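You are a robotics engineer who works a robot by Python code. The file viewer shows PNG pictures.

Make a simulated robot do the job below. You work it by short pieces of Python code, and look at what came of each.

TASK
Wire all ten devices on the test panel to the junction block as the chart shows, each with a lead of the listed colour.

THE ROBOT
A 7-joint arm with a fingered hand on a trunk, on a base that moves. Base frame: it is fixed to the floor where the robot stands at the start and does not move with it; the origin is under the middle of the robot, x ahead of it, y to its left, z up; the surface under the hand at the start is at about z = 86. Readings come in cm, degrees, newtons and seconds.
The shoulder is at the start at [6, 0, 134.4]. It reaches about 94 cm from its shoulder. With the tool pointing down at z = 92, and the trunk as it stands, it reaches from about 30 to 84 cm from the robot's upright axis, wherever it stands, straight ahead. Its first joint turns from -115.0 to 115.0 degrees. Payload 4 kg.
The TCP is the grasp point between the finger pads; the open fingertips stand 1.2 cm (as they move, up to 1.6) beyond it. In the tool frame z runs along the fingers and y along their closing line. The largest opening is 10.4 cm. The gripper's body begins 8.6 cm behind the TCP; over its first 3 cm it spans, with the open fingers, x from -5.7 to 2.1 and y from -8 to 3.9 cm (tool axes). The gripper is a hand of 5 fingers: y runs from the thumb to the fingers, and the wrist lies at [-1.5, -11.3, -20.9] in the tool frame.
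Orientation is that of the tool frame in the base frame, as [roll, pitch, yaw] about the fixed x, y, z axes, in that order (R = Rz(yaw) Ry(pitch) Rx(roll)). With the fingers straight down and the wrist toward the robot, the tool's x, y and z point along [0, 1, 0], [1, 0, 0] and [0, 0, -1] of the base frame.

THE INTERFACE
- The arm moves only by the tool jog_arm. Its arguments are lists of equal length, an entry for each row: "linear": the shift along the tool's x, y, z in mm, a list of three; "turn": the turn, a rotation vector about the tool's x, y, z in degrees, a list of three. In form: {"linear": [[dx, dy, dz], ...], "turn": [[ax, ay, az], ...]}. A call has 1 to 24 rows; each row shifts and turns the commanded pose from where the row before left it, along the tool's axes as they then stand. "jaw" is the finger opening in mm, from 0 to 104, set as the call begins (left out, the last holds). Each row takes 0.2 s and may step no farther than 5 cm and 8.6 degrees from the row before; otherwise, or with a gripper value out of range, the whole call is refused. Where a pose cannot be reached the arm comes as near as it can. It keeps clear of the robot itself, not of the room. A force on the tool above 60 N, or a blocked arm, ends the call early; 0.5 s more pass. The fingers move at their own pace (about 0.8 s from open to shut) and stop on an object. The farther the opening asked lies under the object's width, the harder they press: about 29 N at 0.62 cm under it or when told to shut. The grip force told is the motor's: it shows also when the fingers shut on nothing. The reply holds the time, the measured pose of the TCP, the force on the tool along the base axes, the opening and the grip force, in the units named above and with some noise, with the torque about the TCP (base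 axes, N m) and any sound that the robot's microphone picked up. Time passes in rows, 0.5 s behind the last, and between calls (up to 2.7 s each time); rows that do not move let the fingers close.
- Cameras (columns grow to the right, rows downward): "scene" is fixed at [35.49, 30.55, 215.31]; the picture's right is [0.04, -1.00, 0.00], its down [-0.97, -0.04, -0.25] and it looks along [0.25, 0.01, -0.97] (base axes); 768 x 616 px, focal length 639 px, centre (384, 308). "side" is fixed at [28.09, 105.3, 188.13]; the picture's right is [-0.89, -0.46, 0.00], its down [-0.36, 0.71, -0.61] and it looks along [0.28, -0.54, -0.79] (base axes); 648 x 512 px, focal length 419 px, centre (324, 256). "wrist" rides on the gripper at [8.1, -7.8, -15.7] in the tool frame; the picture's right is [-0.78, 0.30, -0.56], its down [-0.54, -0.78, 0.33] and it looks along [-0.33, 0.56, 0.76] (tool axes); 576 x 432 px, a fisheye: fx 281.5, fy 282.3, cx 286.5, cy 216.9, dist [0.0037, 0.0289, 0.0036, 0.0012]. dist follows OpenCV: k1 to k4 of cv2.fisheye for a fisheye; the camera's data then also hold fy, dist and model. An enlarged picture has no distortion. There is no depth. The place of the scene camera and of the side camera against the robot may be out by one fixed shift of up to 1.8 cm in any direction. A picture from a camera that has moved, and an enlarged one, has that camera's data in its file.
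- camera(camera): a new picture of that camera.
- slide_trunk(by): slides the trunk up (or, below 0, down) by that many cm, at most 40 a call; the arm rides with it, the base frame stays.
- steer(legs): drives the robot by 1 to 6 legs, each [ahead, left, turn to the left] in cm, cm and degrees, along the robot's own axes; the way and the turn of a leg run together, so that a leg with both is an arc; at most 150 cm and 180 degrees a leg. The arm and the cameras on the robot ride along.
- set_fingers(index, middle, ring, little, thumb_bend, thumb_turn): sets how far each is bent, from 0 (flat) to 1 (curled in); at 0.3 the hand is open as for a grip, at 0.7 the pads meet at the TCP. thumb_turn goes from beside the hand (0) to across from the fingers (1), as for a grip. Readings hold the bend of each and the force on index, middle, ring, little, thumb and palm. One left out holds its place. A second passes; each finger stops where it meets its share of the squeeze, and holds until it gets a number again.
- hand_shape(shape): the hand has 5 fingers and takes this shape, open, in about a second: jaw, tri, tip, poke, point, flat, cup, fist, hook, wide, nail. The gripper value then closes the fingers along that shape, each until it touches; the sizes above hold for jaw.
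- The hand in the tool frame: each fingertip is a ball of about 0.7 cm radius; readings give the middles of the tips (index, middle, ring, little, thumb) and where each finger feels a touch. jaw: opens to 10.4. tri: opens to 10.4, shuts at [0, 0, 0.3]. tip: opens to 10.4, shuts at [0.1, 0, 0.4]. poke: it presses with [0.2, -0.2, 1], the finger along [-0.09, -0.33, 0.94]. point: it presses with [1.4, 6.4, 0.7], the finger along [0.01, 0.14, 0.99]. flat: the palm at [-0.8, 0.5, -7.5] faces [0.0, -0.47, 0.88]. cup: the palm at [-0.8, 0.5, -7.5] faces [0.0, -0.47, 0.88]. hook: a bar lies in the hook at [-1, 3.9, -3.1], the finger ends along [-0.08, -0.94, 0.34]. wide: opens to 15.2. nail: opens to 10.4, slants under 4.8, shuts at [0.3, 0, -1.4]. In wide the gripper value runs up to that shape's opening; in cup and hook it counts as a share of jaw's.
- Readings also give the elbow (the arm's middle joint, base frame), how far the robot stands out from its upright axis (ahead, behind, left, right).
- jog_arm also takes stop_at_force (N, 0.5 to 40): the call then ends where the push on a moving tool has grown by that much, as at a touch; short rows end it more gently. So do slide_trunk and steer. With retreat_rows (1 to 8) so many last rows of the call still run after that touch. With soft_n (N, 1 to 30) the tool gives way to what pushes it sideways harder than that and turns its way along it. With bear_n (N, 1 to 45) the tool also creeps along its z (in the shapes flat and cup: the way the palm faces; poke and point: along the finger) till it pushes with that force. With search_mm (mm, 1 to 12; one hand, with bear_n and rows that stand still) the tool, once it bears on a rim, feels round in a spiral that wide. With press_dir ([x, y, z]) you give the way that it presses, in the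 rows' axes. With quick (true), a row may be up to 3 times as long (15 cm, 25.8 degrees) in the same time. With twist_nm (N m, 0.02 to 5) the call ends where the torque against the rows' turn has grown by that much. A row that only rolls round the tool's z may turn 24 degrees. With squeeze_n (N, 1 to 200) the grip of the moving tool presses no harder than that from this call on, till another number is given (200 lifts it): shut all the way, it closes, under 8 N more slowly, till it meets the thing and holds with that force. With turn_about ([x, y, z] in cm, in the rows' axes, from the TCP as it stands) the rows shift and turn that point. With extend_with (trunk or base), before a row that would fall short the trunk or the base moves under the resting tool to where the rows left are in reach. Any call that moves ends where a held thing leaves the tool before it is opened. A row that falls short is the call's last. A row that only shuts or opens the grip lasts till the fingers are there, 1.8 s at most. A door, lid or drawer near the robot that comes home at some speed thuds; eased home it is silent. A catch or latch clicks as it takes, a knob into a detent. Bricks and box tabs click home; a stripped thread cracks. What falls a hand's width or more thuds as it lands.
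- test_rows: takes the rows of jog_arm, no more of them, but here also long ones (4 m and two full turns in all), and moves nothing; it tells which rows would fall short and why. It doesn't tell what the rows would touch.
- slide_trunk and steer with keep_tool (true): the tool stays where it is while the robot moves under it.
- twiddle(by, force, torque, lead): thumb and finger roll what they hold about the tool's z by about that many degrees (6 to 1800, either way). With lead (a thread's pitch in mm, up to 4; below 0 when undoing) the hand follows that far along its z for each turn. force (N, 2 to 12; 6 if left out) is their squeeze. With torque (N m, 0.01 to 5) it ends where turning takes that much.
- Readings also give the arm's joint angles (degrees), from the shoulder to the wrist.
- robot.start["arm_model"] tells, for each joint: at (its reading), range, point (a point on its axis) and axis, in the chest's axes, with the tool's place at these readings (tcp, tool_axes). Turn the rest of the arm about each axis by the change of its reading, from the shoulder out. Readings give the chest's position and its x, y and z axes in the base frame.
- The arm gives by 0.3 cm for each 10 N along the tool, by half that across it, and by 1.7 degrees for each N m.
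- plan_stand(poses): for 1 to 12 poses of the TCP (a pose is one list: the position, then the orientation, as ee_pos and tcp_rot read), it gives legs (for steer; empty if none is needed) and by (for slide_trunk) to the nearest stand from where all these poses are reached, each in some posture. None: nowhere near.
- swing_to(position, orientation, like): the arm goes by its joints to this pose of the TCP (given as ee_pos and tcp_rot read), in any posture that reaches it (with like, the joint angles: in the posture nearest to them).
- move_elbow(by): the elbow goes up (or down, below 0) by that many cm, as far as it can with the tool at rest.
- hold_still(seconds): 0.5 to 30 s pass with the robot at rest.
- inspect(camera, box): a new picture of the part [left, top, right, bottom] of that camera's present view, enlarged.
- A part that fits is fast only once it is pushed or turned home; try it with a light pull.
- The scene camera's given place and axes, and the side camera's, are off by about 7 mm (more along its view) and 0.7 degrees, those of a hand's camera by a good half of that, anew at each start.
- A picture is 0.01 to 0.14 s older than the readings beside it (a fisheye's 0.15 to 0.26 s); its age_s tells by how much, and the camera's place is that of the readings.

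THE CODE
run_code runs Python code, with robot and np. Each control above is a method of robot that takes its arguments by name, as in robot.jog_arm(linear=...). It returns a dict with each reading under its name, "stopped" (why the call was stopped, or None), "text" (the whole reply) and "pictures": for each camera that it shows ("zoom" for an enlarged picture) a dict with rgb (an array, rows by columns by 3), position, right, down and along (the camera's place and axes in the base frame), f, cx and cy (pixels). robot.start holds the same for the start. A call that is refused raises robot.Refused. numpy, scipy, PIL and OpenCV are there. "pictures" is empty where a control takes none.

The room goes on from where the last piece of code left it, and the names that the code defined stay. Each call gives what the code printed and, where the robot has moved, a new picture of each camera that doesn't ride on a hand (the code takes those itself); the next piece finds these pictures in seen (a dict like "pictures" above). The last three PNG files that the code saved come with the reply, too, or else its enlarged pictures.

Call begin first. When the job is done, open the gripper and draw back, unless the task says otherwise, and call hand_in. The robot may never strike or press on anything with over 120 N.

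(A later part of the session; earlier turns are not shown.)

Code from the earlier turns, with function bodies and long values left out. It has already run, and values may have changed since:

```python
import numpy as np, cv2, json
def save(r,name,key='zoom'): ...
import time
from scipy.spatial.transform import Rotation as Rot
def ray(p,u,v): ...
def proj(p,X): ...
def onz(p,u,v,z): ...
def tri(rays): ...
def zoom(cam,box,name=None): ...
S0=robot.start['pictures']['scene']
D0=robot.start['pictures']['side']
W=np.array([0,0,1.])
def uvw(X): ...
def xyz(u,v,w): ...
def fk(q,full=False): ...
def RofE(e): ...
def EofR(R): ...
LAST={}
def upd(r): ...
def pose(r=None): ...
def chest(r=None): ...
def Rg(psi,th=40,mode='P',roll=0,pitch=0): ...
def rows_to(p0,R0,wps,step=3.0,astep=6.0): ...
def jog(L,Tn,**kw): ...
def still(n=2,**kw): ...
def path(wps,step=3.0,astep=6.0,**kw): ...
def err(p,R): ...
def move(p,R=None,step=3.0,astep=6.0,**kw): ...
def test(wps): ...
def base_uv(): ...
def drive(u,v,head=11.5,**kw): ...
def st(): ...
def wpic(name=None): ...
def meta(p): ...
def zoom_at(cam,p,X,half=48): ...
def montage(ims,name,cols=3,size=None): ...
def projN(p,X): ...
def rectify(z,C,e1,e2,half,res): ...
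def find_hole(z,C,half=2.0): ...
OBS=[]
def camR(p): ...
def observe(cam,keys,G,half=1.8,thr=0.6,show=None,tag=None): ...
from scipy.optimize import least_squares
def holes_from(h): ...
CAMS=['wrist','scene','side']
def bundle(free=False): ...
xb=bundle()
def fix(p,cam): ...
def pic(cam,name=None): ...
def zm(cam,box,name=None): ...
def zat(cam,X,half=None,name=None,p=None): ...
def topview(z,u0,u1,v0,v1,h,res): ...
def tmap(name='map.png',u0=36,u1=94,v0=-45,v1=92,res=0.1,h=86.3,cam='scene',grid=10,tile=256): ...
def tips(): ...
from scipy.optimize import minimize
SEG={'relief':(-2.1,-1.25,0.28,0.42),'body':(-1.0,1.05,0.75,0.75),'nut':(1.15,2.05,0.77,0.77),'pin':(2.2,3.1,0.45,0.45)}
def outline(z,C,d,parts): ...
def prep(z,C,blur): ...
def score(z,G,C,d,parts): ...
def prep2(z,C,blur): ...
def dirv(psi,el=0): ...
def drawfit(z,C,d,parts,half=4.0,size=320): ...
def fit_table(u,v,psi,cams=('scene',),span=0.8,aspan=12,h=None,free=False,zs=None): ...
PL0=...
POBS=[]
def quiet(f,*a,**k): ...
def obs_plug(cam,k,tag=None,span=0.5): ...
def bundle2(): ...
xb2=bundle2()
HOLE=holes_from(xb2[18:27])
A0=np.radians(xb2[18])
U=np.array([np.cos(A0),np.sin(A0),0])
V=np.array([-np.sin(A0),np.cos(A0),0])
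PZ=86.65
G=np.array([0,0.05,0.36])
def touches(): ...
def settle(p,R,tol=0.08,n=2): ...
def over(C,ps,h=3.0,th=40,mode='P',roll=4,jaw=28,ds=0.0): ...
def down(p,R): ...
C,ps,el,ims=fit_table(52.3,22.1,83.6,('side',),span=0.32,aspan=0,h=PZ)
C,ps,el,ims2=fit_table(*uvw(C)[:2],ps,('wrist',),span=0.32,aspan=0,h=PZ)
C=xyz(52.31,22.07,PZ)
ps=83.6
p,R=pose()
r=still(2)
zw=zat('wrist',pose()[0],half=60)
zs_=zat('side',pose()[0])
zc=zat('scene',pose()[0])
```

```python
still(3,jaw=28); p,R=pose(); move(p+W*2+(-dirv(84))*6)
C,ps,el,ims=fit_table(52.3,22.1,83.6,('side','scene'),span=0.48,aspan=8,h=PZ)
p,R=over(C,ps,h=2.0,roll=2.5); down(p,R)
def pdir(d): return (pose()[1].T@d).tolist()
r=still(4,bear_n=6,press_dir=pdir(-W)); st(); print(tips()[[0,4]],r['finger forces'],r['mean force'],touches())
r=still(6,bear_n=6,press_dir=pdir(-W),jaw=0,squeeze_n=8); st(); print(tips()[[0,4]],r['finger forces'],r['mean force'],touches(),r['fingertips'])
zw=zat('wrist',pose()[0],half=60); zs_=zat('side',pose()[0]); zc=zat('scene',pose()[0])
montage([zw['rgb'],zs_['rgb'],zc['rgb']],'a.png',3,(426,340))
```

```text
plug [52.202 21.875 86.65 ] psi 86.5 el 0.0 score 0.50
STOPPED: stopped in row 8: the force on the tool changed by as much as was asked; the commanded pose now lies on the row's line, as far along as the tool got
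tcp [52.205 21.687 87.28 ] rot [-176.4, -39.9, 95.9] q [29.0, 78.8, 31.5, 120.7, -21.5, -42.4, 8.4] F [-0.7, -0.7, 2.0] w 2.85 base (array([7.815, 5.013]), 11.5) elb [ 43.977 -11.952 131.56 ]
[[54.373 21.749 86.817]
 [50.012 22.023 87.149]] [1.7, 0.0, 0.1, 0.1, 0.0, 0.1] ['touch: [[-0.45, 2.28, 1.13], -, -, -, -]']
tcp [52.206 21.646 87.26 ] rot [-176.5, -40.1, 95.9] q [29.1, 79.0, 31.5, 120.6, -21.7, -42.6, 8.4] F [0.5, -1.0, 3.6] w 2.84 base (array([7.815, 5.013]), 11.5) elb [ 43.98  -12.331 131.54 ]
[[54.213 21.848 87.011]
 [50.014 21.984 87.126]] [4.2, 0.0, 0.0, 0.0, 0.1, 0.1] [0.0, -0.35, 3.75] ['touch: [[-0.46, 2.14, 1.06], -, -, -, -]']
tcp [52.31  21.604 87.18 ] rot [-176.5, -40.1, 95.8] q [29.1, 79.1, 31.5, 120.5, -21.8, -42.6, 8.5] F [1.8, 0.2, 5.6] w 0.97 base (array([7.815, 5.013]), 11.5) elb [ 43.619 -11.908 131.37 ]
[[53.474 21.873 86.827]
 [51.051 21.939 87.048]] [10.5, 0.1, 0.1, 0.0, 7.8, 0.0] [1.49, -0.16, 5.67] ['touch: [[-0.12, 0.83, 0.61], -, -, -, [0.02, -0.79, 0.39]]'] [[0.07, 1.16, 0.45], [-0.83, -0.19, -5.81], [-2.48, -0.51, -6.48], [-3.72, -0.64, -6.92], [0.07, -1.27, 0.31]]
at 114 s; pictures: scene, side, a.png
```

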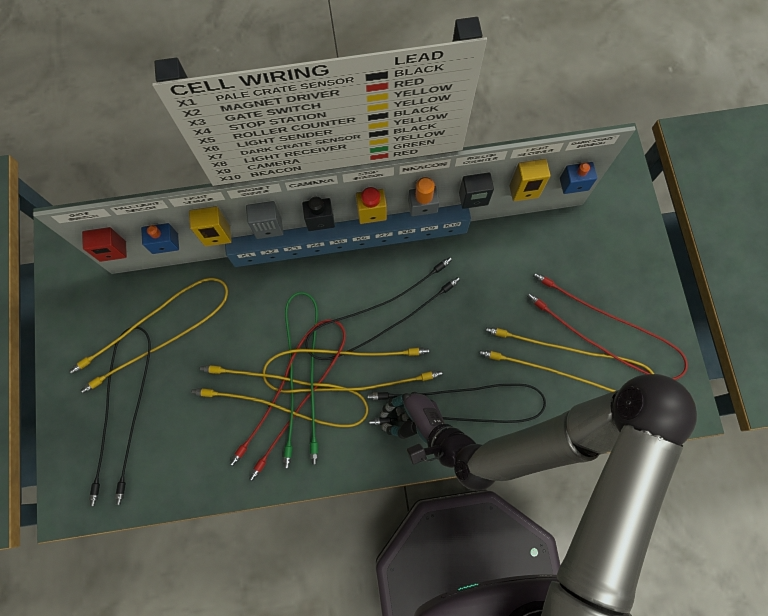

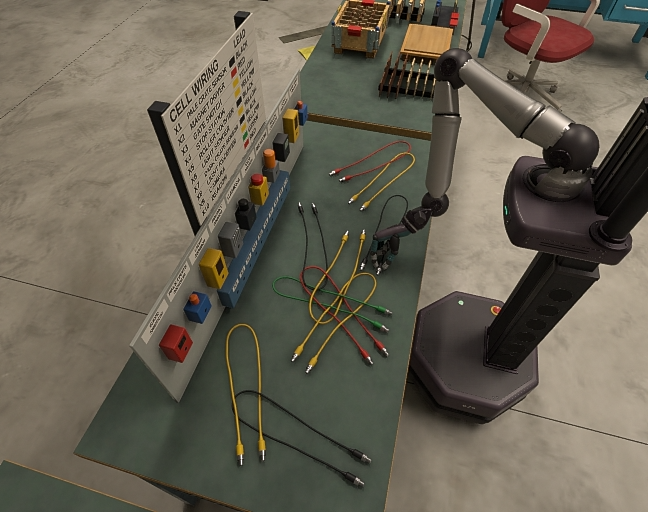

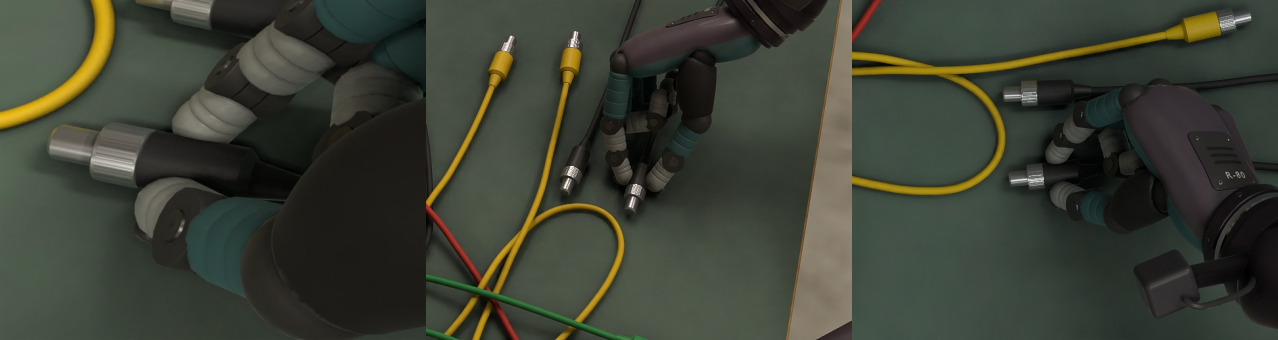

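```python
def gs(): print('t',LAST['t'],'w',LAST['gripper_width'],'ff',LAST['finger forces'],'tips',LAST['fingertips'][0],LAST['fingertips'][4],touches(),'F',LAST.get('mean force'))
def views(name='a.png',X=None,extra=[]):
    X=pose()[0] if X is None else X
    zw=zat('wrist',X,half=60); zs_=zat('side',X); zc=zat('scene',X)
    montage([zw['rgb'],zs_['rgb'],zc['rgb']]+extra,name,3,(426,340)); return zw,zs_,zc
p,R=pose(); move(p+W*4,step=0.8); still(2); gs()
for i in range(3):
    upd(robot.hold_still(seconds=3)); gs()
zz=views()
```

```text
t 115.9 w 0.75 ff [3.3, 0.1, 0.0, 0.0, 3.2, 0.0] tips [0.09, 1.23, 0.55] [0.04, -1.39, 0.33] ['touch: [[-0.02, 0.7, 0.49], -, -, -, [-0.11, -0.84, 0.38]]'] F [0.23, 0.0, 0.17]
t 118.9 w 0.75 ff [3.3, 0.0, 0.1, 0.0, 3.2, 0.1] tips [0.09, 1.23, 0.55] [0.04, -1.39, 0.33] ['touch: [[0.01, 0.66, 0.52], -, -, -, [-0.1, -0.85, 0.45]]'] F [0.0, 0.01, -0.26]
t 121.9 w 0.75 ff [3.3, 0.0, 0.0, 0.0, 3.1, 0.0] tips [0.09, 1.23, 0.55] [0.04, -1.39, 0.33] ['touch: [[0.04, 0.68, 0.52], -, -, -, [-0.13, -0.81, 0.36]]'] F [-0.02, 0.15, 0.03]
t 124.9 w 0.75 ff [3.3, 0.0, 0.0, 0.0, 3.2, 0.0] tips [0.09, 1.23, 0.55] [0.04, -1.39, 0.33] ['touch: [[-0.01, 0.72, 0.39], -, -, -, [-0.09, -0.8, 0.4]]'] F [0.04, -0.17, -0.2]
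at 125 s; pictures: scene, side, a.png
```

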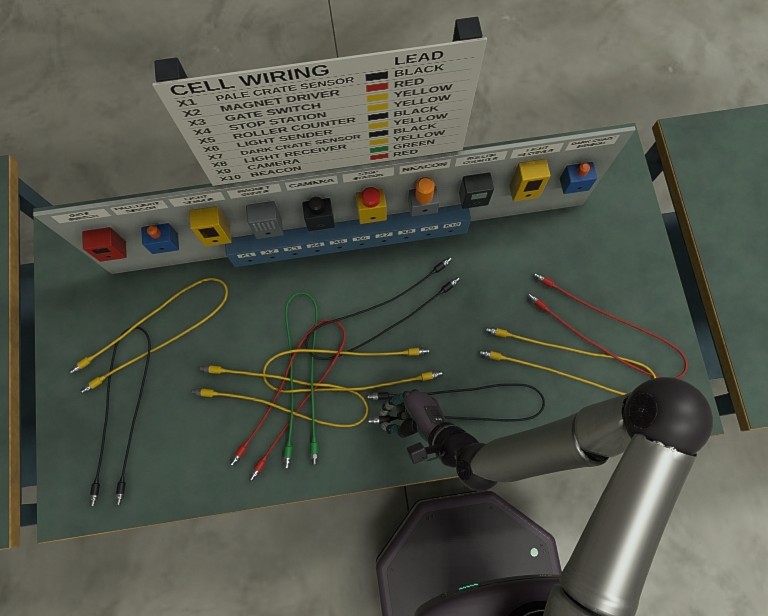

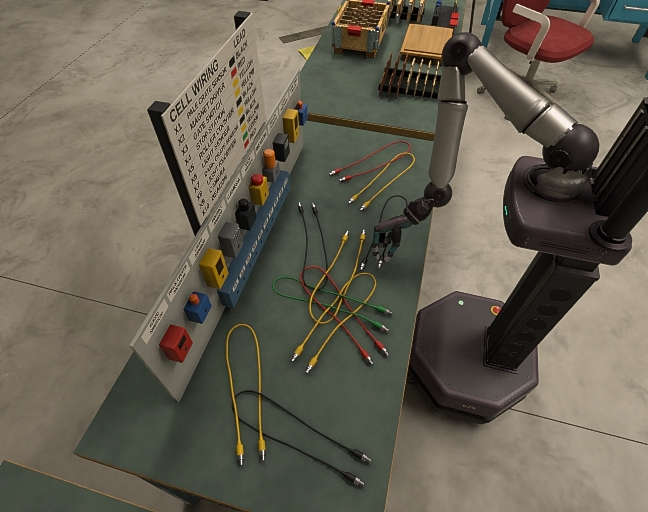

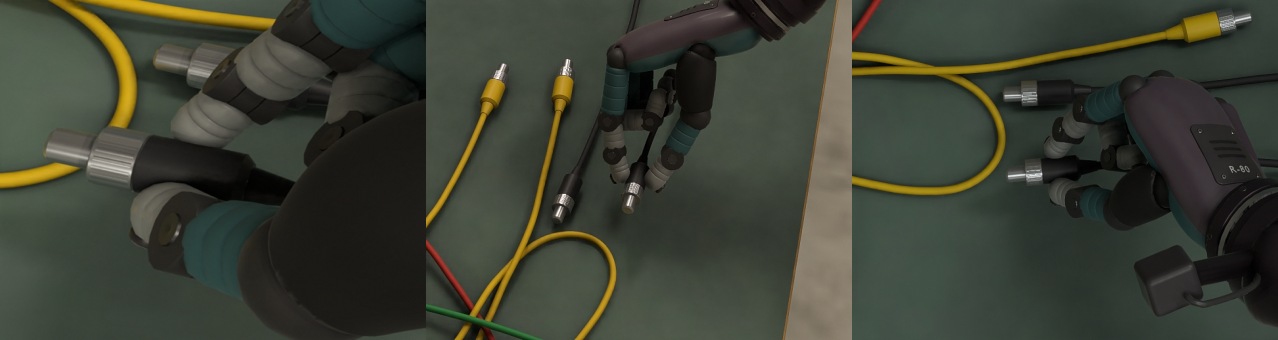

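```python
SEG['bodyf']=(0.55,1.05,0.75,0.75)
HP=['nut','pin','bodyf']
INH={}
def fit_hand(cams=('wrist','scene','side'),init=None,zs=None,wide=True,th=40,mode='P',roll=2.5,verbose=True):
    p,R=pose(); sg=1 if mode=='P' else -1
    if init is None:
        Rn=Rg(0,th,mode,roll*sg); dt=Rn.T@U; ct=G+Rn.T@(-W*0.2)
    else: ct,dt=init
    C0=p+R@ct; d0=R@dt; e1=np.cross(W,d0); e1/=np.linalg.norm(e1); e2=np.cross(d0,e1)
    zs=zs or [zat(c,C0+d0*1.5,half=48 if c=='wrist' else None) for c in cams]
    def mk(x):
        d=d0+e1*x[3]*0.4+e2*x[4]*0.4; d/=np.linalg.norm(d); return C0+d0*x[0]+e1*x[1]+e2*x[2],d
    def f(x,Gs):
        C,d=mk(x); return -np.mean([score(z,Gg,C,d,HP) for z,Gg in zip(zs,Gs)])+0.03*(x[1]/0.25)**2*0.3+0.01*(x[2]/0.5)**2
    G1=[prep2(z,C0,0.1) for z in zs]; G2=[prep2(z,C0,0.04) for z in zs]
    rng=np.random.default_rng(0); sc_=np.array([0.3,0.08,0.15,0.25,0.35]) if wide else np.array([0.12,0.05,0.06,0.08,0.1])
    X=np.vstack([np.zeros(5),rng.normal(size=(500 if wide else 120,5))*sc_]); X=X[np.argsort([f(x,G1) for x in X])[:(4 if wide else 2)]]
    best=None
    for x in X:
        for Gs,stp in ((G1,0.1),(G2,0.05)):
            s=minimize(f,x,args=(Gs,),method='Nelder-Mead',options=dict(initial_simplex=np.vstack([x,x+stp*np.eye(5)]),xatol=0.006,fatol=3e-4)); x=s.x
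        if best is None or s.fun<best.fun: best=s
    C,d=mk(best.x); INH['c']=R.T@(C-p); INH['d']=R.T@d
    scs=[round(float(score(z,Gg,C,d,HP)),2) for z,Gg in zip(zs,G2)]
    if verbose: print('in hand c',INH['c'],'d',INH['d'],'tip',uvw(C+d*3.18),'psi %.1f el %.1f'%(np.degrees(np.arctan2(d@V,d@U)),np.degrees(np.arcsin(d[2]))),scs)
    return [drawfit(z,C,d,HP,half=3.5) for z in zs]
t=time.time(); ims=fit_hand(); print(time.time()-t)
for sq in (12,16):
    still(5,jaw=0,squeeze_n=sq); gs(); upd(robot.hold_still(seconds=3)); gs()
    ims+=fit_hand(init=(INH['c'],INH['d']),wide=False)
montage(ims,'a.png',3)
```

```text
in hand c [-0.092  0.004  0.567] d [0.774 0.002 0.633] tip [52.332 25.141 90.428] psi 86.1 el 0.6 [0.29, 0.45, 0.38]
9.972943544387817
t 126.0 w 0.73 ff [5.7, 0.0, 0.0, 0.0, 5.7, 0.0] tips [0.17, 1.12, 0.45] [0.0, -1.27, 0.35] ['touch: [[-0.02, 0.68, 0.49], -, -, -, [-0.1, -0.66, 0.41]]'] F [0.13, 0.01, -0.14]
t 129.0 w 0.7 ff [5.7, 0.0, 0.0, 0.0, 5.8, 0.0] tips [0.17, 1.12, 0.45] [0.0, -1.27, 0.35] ['touch: [[-0.01, 0.68, 0.52], -, -, -, [-0.12, -0.63, 0.36]]'] F [0.07, 0.01, -0.11]
in hand c [-0.129  0.018  0.599] d [ 0.783 -0.01   0.622] tip [52.306 25.134 90.426] psi 86.8 el 1.4 [0.31, 0.43, 0.39]
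t 130.1 w 0.65 ff [7.2, 0.0, 0.0, 0.0, 7.0, 0.1] tips [0.1, 1.23, 0.5] [0.0, -1.19, 0.24] ['touch: [[-0.01, 0.68, 0.51], -, -, -, [0.0, -0.71, 0.42]]'] F [-0.11, -0.22, -0.23]
t 133.1 w 0.65 ff [7.3, 0.0, 0.0, 0.0, 6.9, 0.0] tips [0.1, 1.23, 0.5] [0.0, -1.19, 0.24] ['touch: [[-0.13, 0.67, 0.53], -, -, -, [0.04, -0.66, 0.43]]'] F [0.0, -0.13, -0.23]
in hand c [-0.109  0.099  0.613] d [ 0.783 -0.048  0.62 ] tip [52.269 25.156 90.436] psi 89.0 el 1.6 [0.3, 0.4, 0.38]
at 133 s; pictures: scene, side, a.png
```

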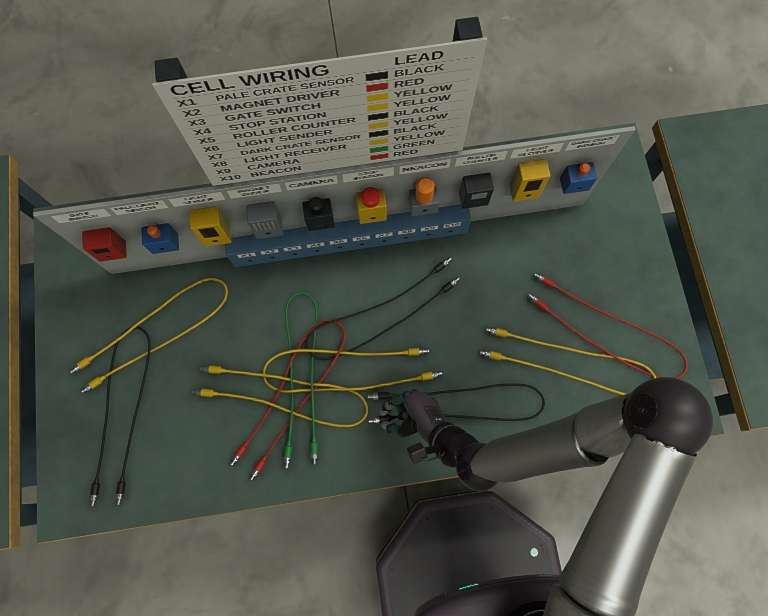

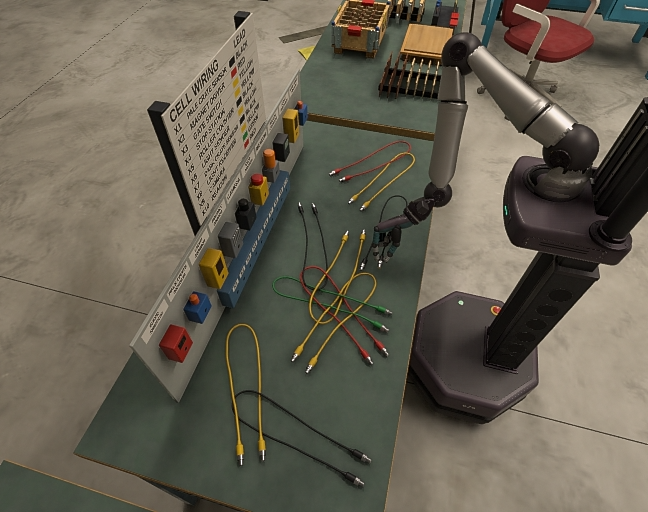

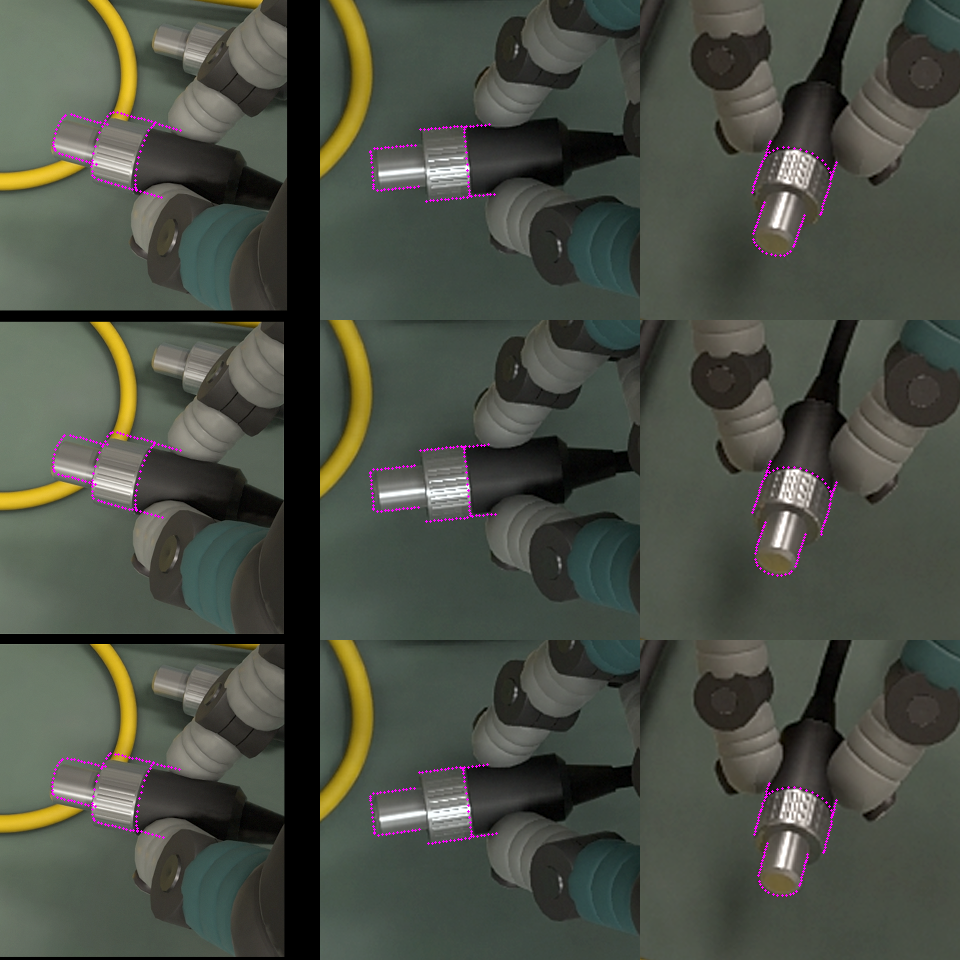

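```python
def Ralign(Rn,dt,dw):
    a=Rn@dt; ax=np.cross(a,dw); s=np.linalg.norm(ax)
    return Rn if s<1e-6 else Rot.from_rotvec(ax/s*np.arctan2(s,a@dw)).as_matrix()@Rn
def tip_pose(T,dw=None,th=40,mode='P',roll=2.5):
    dw=U if dw is None else dw
    R=Ralign(Rg(np.degrees(np.arctan2(dw@V,dw@U)),th,mode,roll if mode=='P' else -roll),INH['d'],dw)
    return T-R@(INH['c']+INH['d']*3.18),R
p,R=pose(); move(p+W*3)
drive(8,20,keep_tool=True); st(); gs()
p,R=tip_pose(HOLE['X7']-U*2.0)
print(test([(p-U*6+W*2,R),(p,R),(p+U*3.2,R)]))
path([(p-U*6+W*2,R),(p,R)],step=1.5,astep=4); settle(p,R); still(2); st(); gs()
ims=fit_hand(init=(INH['c'],INH['d'])); print(uvw(HOLE['X7']))
montage(ims,'a.png',3); pic('wrist','b.png');
```

```text
tcp [52.158 21.268 94.01 ] rot [-176.3, -40.0, 95.9] q [65.1, 69.7, 41.4, 123.9, -49.4, -15.6, 17.7] F [0.3, 0.1, 0.1] w 0.59 base (array([ 8.349, 19.651]), 11.8) elb [ 27.579 -10.255 136.65 ]
t 137.5 w 0.59 ff [7.1, 0.1, 0.1, 0.1, 7.0, 0.1] tips [0.13, 1.15, 0.52] [-0.01, -1.23, 0.18] ['touch: [[-0.02, 0.66, 0.47], -, -, -, [0.05, -0.66, 0.36]]'] F None
every row is in reach
fingertips at the last pose, as now bent (base frame): [[80.8, 33.0, 91.7], [76.1, 33.3, 96.2], [74.3, 33.4, 95.7], [73.0, 33.2, 95.4], [80.3, 35.3, 91.9]]
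tcp [82.266 16.687 92.01 ] rot [-177.0, -38.4, 7.6] q [10.3, 78.0, 33.6, 69.2, 72.0, -61.3, -0.9] F [0.3, -0.3, -0.9] w 0.7 base (array([ 8.347, 19.641]), 11.8) elb [ 47.802  13.247 132.17 ]
t 145.2 w 0.7 ff [7.3, 0.0, 0.0, 0.1, 7.2, 0.0] tips [0.13, 1.15, 0.52] [0.09, -1.21, 0.29] ['touch: [[0.06, 0.73, 0.44], -, -, -, [-0.02, -0.69, 0.48]]'] F [-0.3, -0.07, 0.37]
in hand c [-0.196 -0.07   0.813] d [ 0.76  -0.047  0.648] tip [85.8   16.801 91.15 ] psi 0.5 el -1.9 [0.45, 0.58, 0.45]
[87.765 16.564 91.468]
at 146 s; pictures: scene, side, a.png, b.png
```

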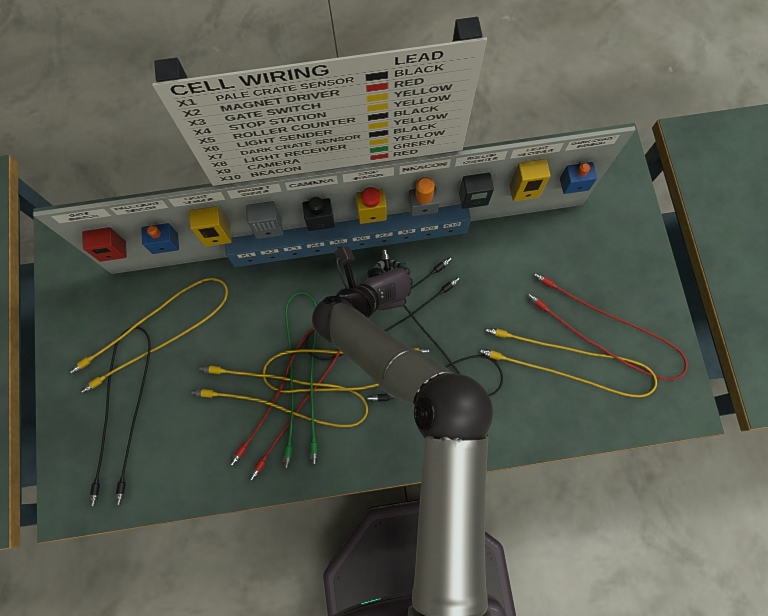

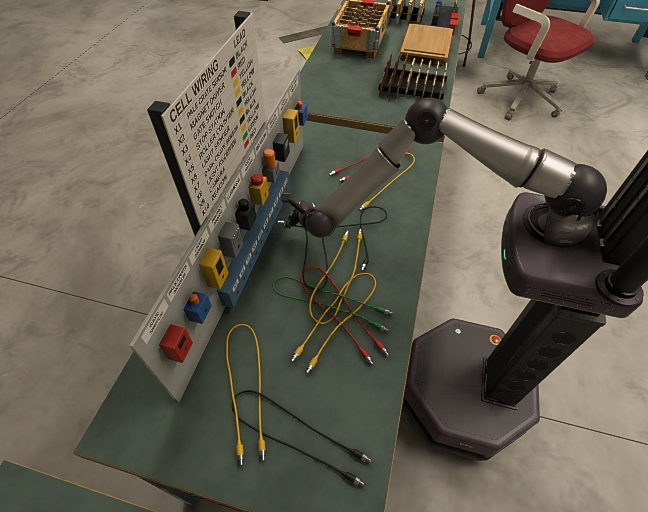

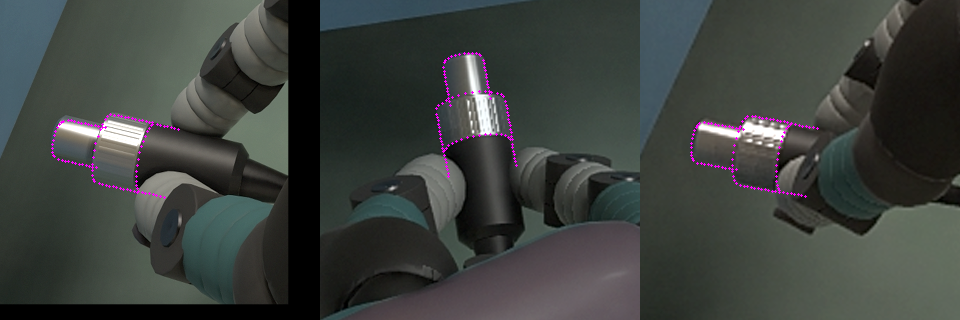

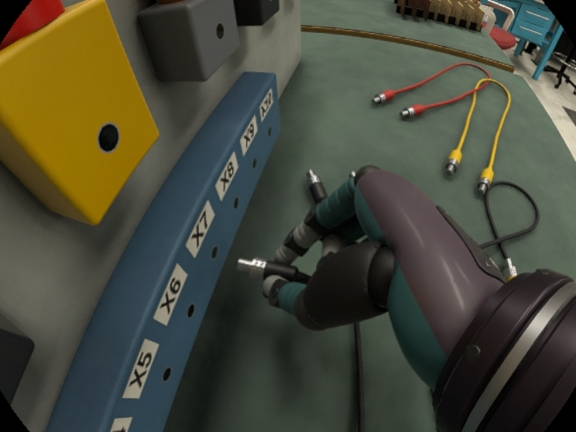

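```python
def reg_wrist(k,verbose=True):
    "shift that makes the wrist camera see socket k where it is"
    pw=pic('wrist'); z=zat('wrist',HOLE[k],p=pw); X,s,im,loc,r0=find_hole(z,HOLE[k],0.9)
    d=X-z['position']; d/=np.linalg.norm(d); e=HOLE[k]-X; e=e-d*(e@d)
    if verbose: print('wrist reg',uvw(e),'score %.2f'%s)
    return (e if s>0.6 else np.zeros(3)),pw
def fit_at(k,cams=('wrist','scene','side'),wide=False):
    p,R=pose(); X=p+R@(INH['c']+INH['d']*1.5); zs=[]
    for c in cams:
        if c=='wrist':
            e,pw=reg_wrist(k); z=zat('wrist',X,p=pw,half=52); z['position']=z['position']+e
        else: z=zat(c,X)
        zs.append(z)
    ims=fit_hand(init=(INH['c'],INH['d']),zs=zs,wide=wide)
    p,R=pose(); T=p+R@(INH['c']+INH['d']*3.18); print('  tip - hole',uvw(T-HOLE[k]))
    return ims
ims=fit_at('X7',('scene','side'))+fit_at('X7',('wrist','side'))+fit_at('X7')
p,R=tip_pose(HOLE['X7']-U*0.8); move(p,R,step=0.5); settle(p,R); still(2); st()
ims+=fit_at('X7')
montage(ims,'a.png',4)
```

```text
in hand c [-0.26  -0.098  0.852] d [ 0.779 -0.046  0.625] tip [85.778 16.826 91.174] psi 0.4 el -0.2 [0.59, 0.47]
  tip - hole [-1.987  0.261 -0.294]
wrist reg [-0.057  0.029 -0.038] score 0.95
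in hand c [-0.284 -0.074  0.9  ] d [ 0.778 -0.035  0.627] tip [85.787 16.769 91.114] psi -0.3 el -0.3 [0.51, 0.49]
  tip - hole [-1.978  0.205 -0.353]
wrist reg [-0.057  0.029 -0.038] score 0.95
in hand c [-0.263 -0.092  0.86 ] d [ 0.775 -0.045  0.63 ] tip [85.78  16.816 91.147] psi 0.3 el -0.6 [0.49, 0.59, 0.48]
  tip - hole [-1.985  0.251 -0.32 ]
tcp [83.496 16.461 92.28 ] rot [-177.3, -38.5, 7.3] q [10.0, 78.5, 33.8, 66.5, 72.8, -61.3, -2.6] F [-0.3, -0.9, 0.0] w 0.58 base (array([ 8.347, 19.641]), 11.8) elb [ 47.812  13.439 131.79 ]
wrist reg [-0.074  0.112 -0.072] score 0.96
in hand c [-0.271 -0.026  0.607] d [ 0.766 -0.06   0.64 ] tip [86.843 16.541 91.57 ] psi 0.7 el -1.2 [0.47, 0.61, 0.43]
  tip - hole [-0.922 -0.023  0.103]
at 149 s; pictures: scene, side, a.png
```

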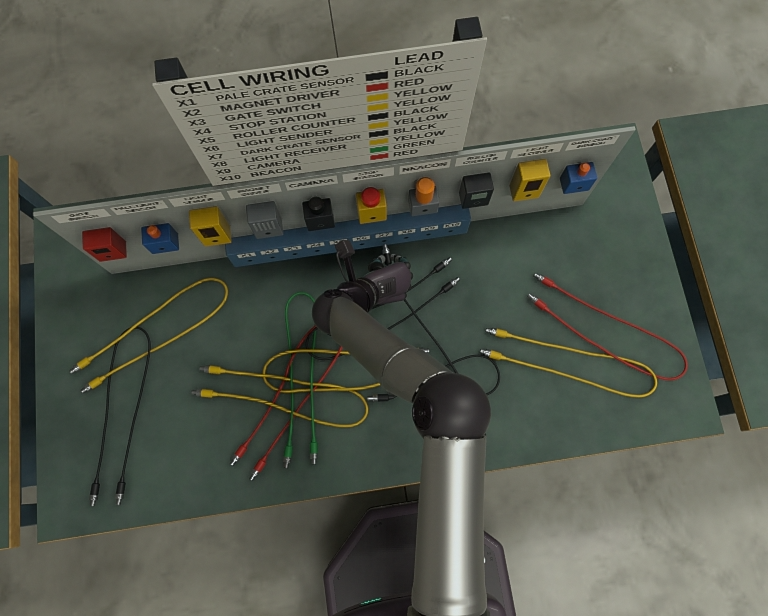

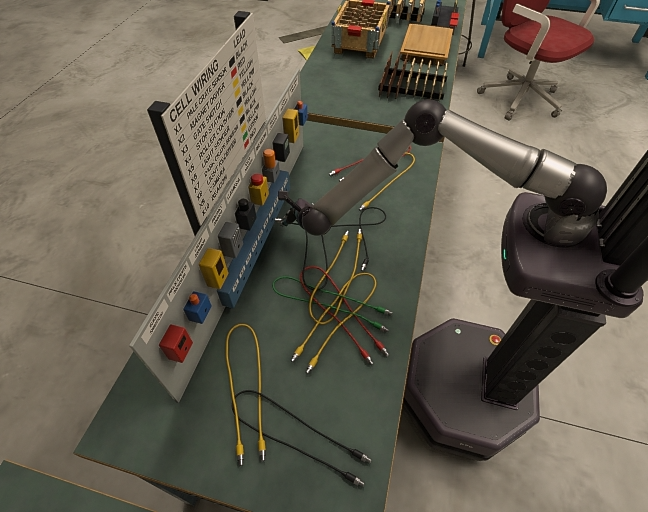

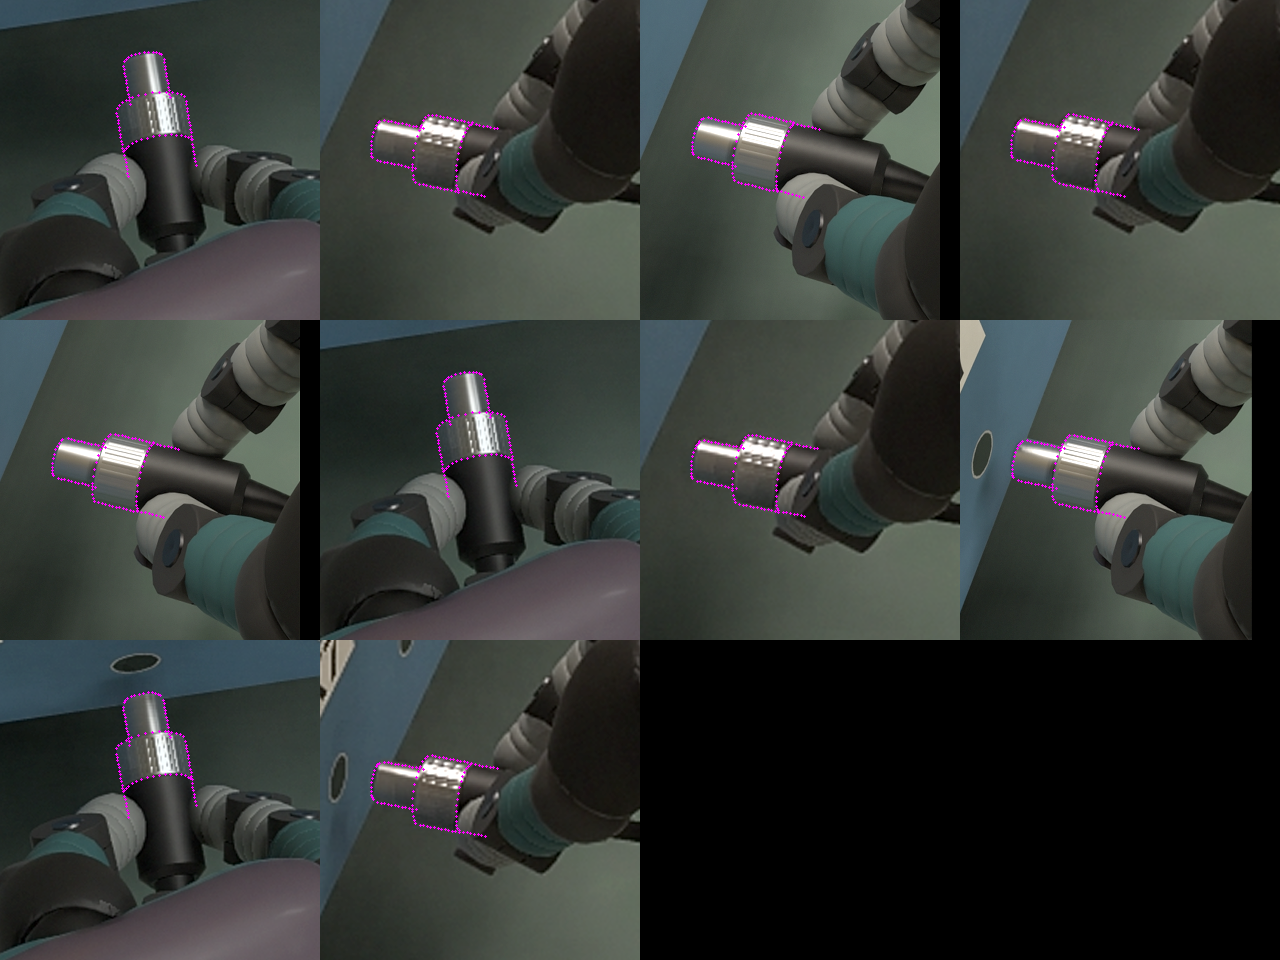

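```python
def rel(dv,step=0.5,**kw):
    p,R=pose(); dv=np.array(dv,float); n=max(1,int(np.ceil(np.linalg.norm(dv)/step-1e-9)))
    r=None
    for i in range(0,n,24):
        m=min(24,n-i); r=jog([(R.T@dv/n*10).tolist()]*m,[[0,0,0]]*m,**kw)
        if r['stopped']: print('STOPPED:',r['stopped'][:70]); break
    return r
def fu(): 
    f=LAST.get('mean force') or LAST['wrist_force']; return uvw(f)
def extra(): return [l for l in LAST['text'].split('\n') if l.split(':')[0] not in ('t','ee_pos','tcp_rot','wrist_force','mean force','ft_torque','gripper_width','finger_force','shape','bend','finger forces','fingertips','joint angles','elbow',"joints allow a turn about the tool's z of",'trunk travel left (down, up)','robot x, y, heading','stands out','chest position','chest axes','touch')]
rel(-W*0.1+V*0.02)
p0=pose()[0]
for i in range(5):
    r=rel(U*(0.8 if i==0 else 0.4),step=0.1,stop_at_force=6); print(extra()); still(3); print(uvw(pose()[0]-p0),fu(),LAST['finger forces'],extra())
    if r['stopped']: break
zz=views(X=HOLE['X7']-U*1.5)
```

```text
[]
[ 0.78 -0.03  0.2 ] [ 0.137 -0.029 -0.18 ] [7.4, 0.0, 0.0, 0.0, 6.9, 0.0] []
STOPPED: stopped in row 4: the held thing left the tool; the commanded pose is 
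['stopped in row 4: the held thing left the tool; the commanded pose is now the measured one']
[1.149 0.026 0.12 ] [-0.064 -0.16   0.18 ] [0.0, 0.0, 0.0, 0.1, 0.0, 0.0] []
at 155 s; pictures: scene, side, a.png
```

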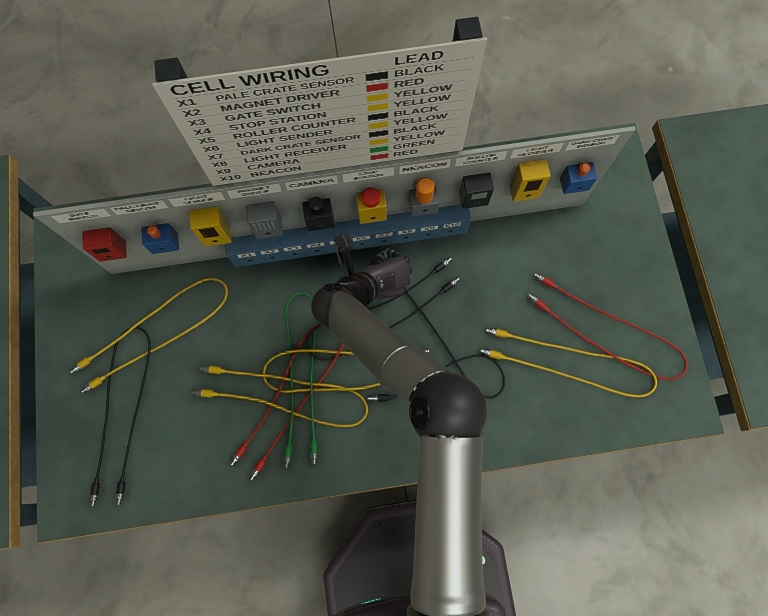

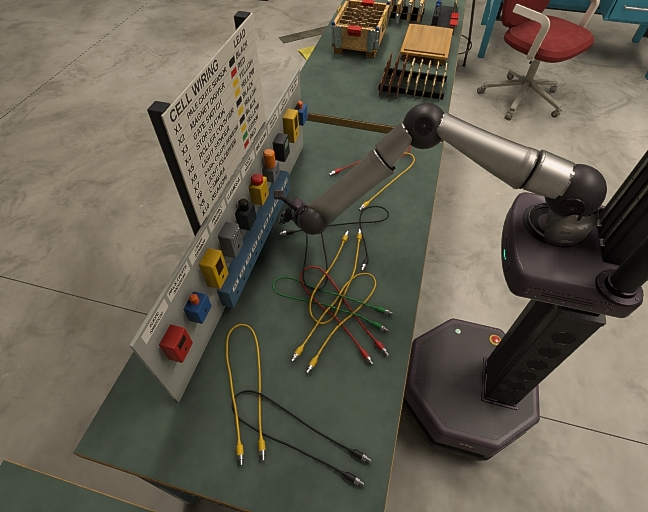

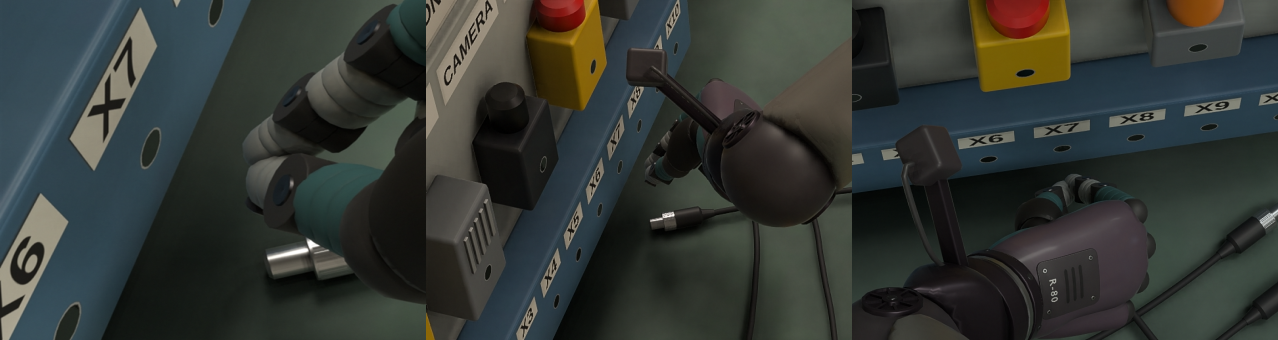

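```python
rel(-U*8+W*3,step=2); still(2,jaw=28)
move(xyz(50,-6,100),Rg(70,30)); st()
m=tmap('a.png',v0=-42,v1=60,res=0.08)
P=[];
for i in range(12): P.append(still(1)['ee_pos'])
print(np.std(P,axis=0),np.array(P).T)
```

```text
tcp [50.078 -6.051 99.8  ] rot [179.6, -29.8, 81.9] q [105.4, 74.2, 63.8, 110.7, -49.2, 17.7, 1.2] F [-0.1, 0.4, 0.5] w 2.77 base (array([ 8.347, 19.641]), 11.8) elb [  4.863 -12.902 134.37 ]
[0.003 0.004 0.004] [[50.3  50.29 50.3  50.3  50.3  50.3  50.3  50.3  50.3  50.3  50.3  50.3 ]
 [ 4.36  4.37  4.37  4.36  4.36  4.36  4.36  4.36  4.36  4.36  4.36  4.36]
 [99.78 99.78 99.79 99.79 99.79 99.79 99.79 99.79 99.79 99.79 99.79 99.79]]
at 166 s; pictures: scene, side, a.png
```

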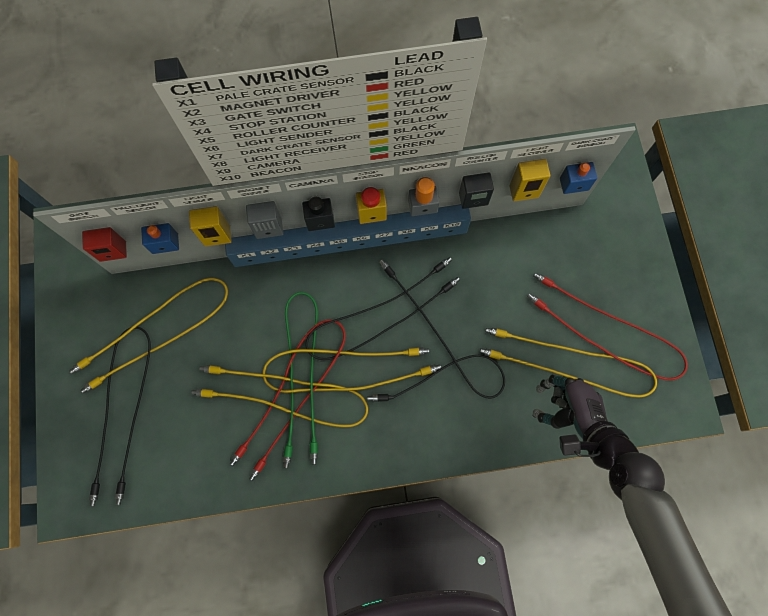

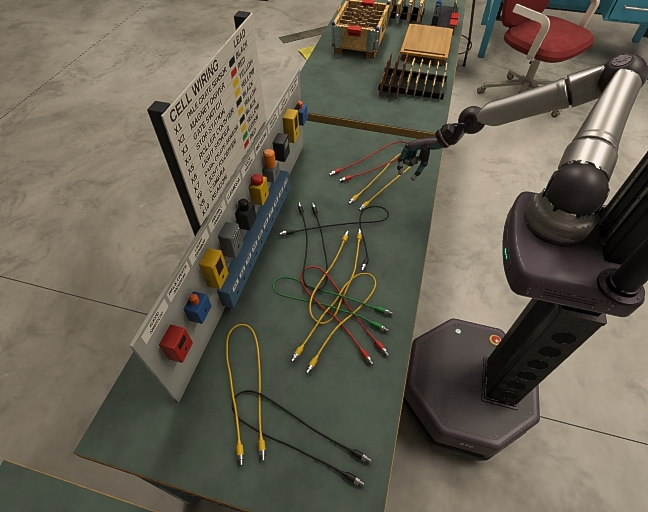

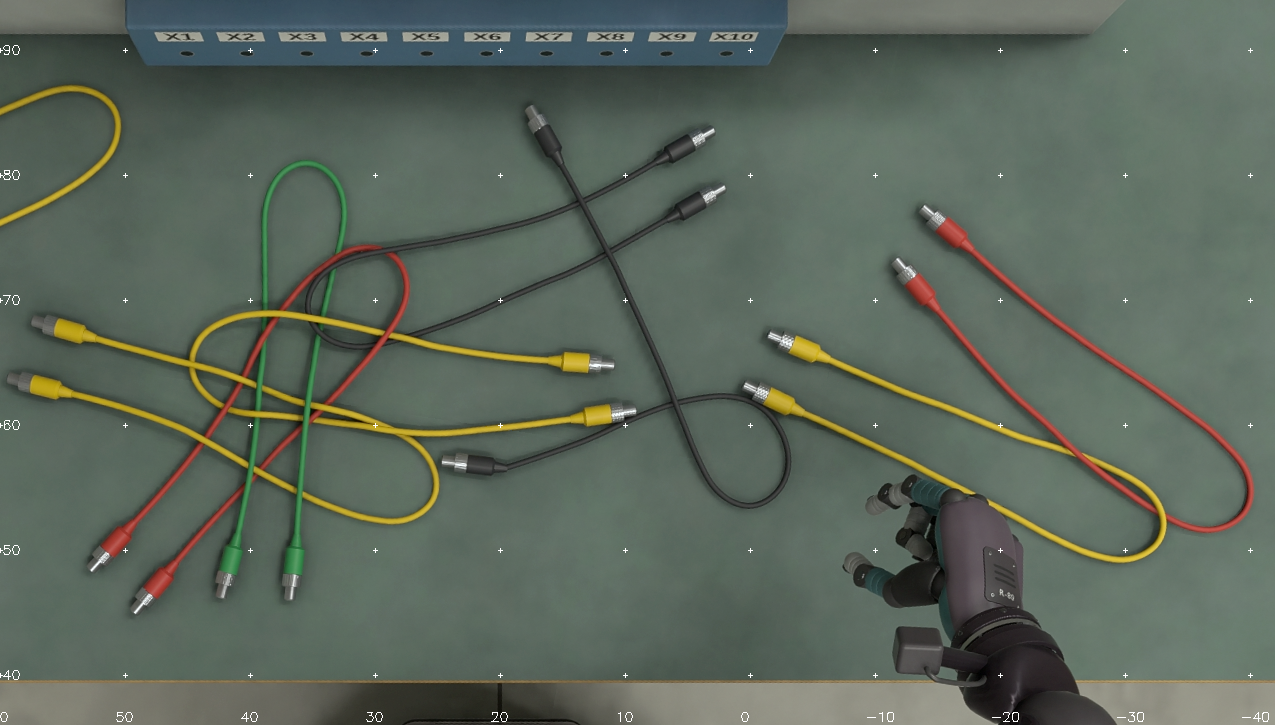

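```python
move(xyz(58,-8,98),Rg(75,35)); 
upd(robot.hand_shape(shape='nail')); ims=[]
for j in (45,30,24,15,8):
    r=still(4,jaw=j); print(j,r['gripper_width'],r['fingertips'],r['bend'])
    if j in (30,15):
        X=pose()[0]+pose()[1]@np.array([0,0,-3.]); ims+=[zat('side',X,half=27)['rgb'],zat('scene',X,half=32)['rgb'],zat('wrist',X,half=80)['rgb']]
montage(ims,'a.png',3,(426,340))
```

```text
45 4.47 [[0.11, 2.89, -1.41], [-0.86, -0.42, -4.69], [-2.5, -0.6, -5.6], [-3.61, -0.96, -6.06], [0.16, -3.0, -1.55]] [0.62, 0.93, 0.95, 0.96, 0.4, 1.0]
30 2.97 [[0.27, 2.22, -1.39], [-0.86, -0.42, -4.69], [-2.5, -0.71, -5.55], [-3.66, -1.01, -6.11], [0.16, -2.25, -1.48]] [0.71, 0.93, 0.95, 0.96, 0.5, 1.0]
24 2.27 [[0.18, 1.94, -1.33], [-0.86, -0.42, -4.69], [-2.48, -0.65, -5.58], [-3.59, -0.83, -6.17], [0.27, -2.09, -1.49]] [0.71, 0.93, 0.95, 0.96, 0.5, 1.0]
15 1.48 [[0.26, 1.5, -1.36], [-0.86, -0.42, -4.69], [-2.46, -0.74, -5.48], [-3.59, -0.83, -6.17], [0.25, -1.57, -1.51]] [0.73, 0.93, 0.95, 0.96, 0.5, 1.0]
8 0.81 [[0.32, 1.09, -1.4], [-0.88, -0.25, -4.69], [-2.46, -0.74, -5.48], [-3.63, -0.8, -6.23], [0.19, -1.27, -1.42]] [0.74, 0.93, 0.95, 0.96, 0.5, 1.0]
at 176 s; pictures: scene, side, a.png
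```

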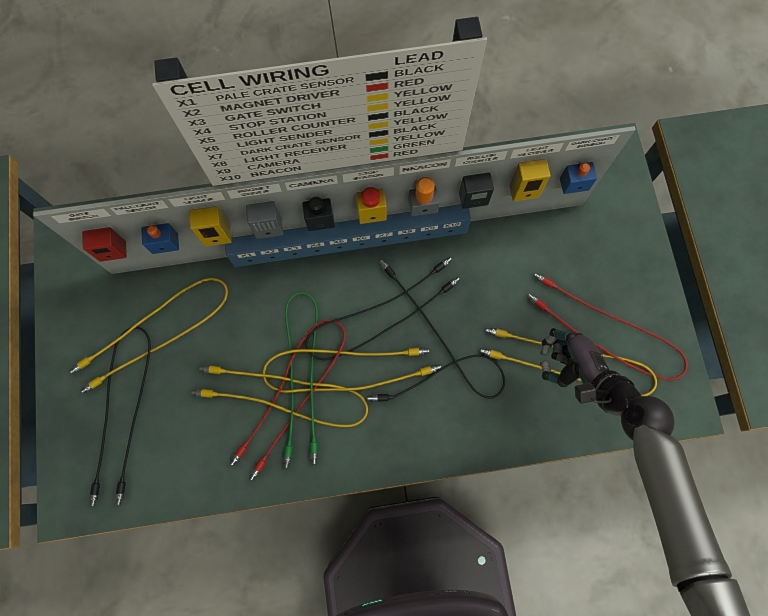

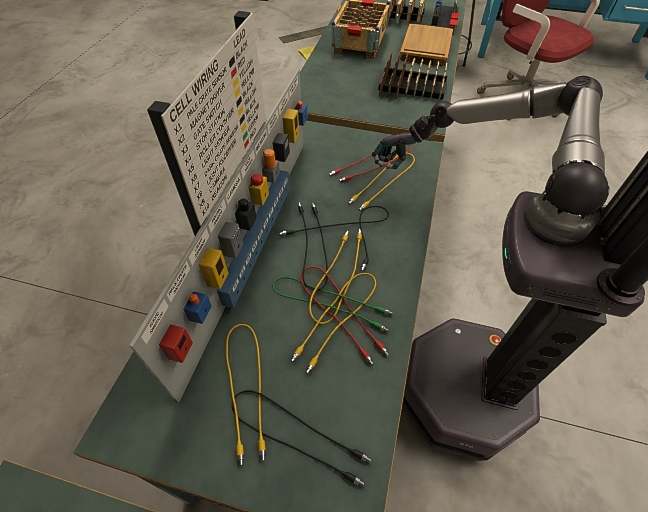

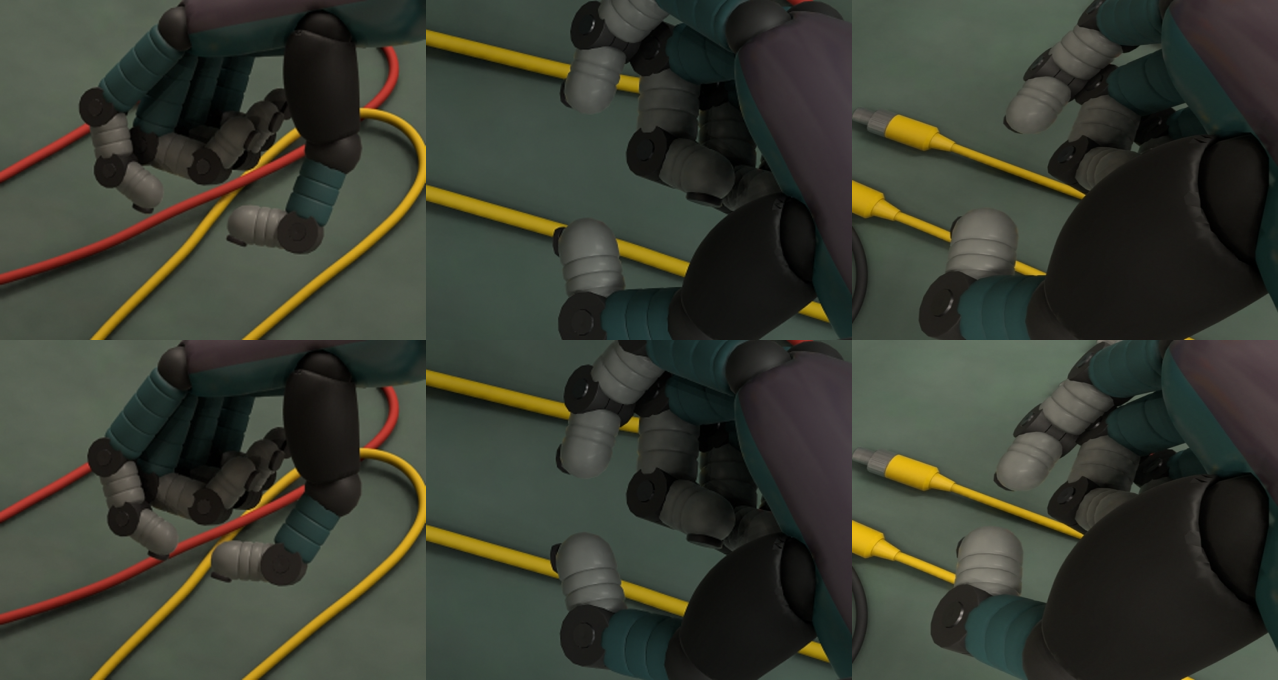

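```python
still(3,jaw=27)
C,ps,el,ims=fit_table(71.3,-13.4,35,('side','scene'),span=0.8,aspan=8,h=PZ)
GN=np.array([0.23,-0.03,-1.42])
def over2(C,ps,h=3.0,th=30,roll=0,g=None,ds=0.0,**kw):
    g=GN if g is None else g
    R=Rg(ps,th,'P',roll); T=C+dirv(ps)*ds; T[2]=87.0+h; p=T-R@g
    move(p,R,**kw); settle(p,R); return p,R
def down2(h):
    r=rel(-W*(h-0.7),step=0.8,stop_at_force=4)
    if not r['stopped']: r=rel(-W*1.2,step=0.1,stop_at_force=1.5)
    print(tips()[[0,4]].round(2).tolist(),LAST['finger forces'],touches()); return r
drive(8,8); 
over2(C,ps,h=6); over2(C,ps,h=3); st(); down2(3)
r=still(4,bear_n=3,press_dir=pdir(-W)); print(tips()[[0,4]],r['finger forces'],r['mean force'],touches())
zz=views(X=C,extra=ims)
```

```text
plug [ 70.738 -13.516  86.65 ] psi 40.9 el 0.0 score 0.55
tcp [ 71.11  -13.309  88.56 ] rot [-179.8, -29.6, 52.7] q [36.7, 68.6, 14.2, 90.0, -5.6, -21.9, 28.2] F [0.4, -0.7, -0.2] w 2.75 base (array([7.788, 7.827]), 11.4) elb [ 39.712 -12.178 137.83 ]
STOPPED: stopped in row 11: the force on the tool changed by as much as was ask
[[72.13, -15.29, 86.73], [69.28, -12.19, 86.85]] [0.0, 0.1, 0.1, 0.0, 0.3, 0.1] ['touch: [-, -, -, -, [-0.25, -2.34, -0.75]]']
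[[ 72.111 -15.264  86.69 ]
 [ 69.268 -12.171  86.815]] [0.3, 0.4, 0.0, 0.1, 2.4, 0.0] [-0.36, -0.16, 2.29] ['touch: [[-0.3, 2.07, -0.79], [-0.58, 0.14, -2.36], -, -, [-0.19, -2.31, -0.79]]']
at 189 s; pictures: scene, side, a.png
```

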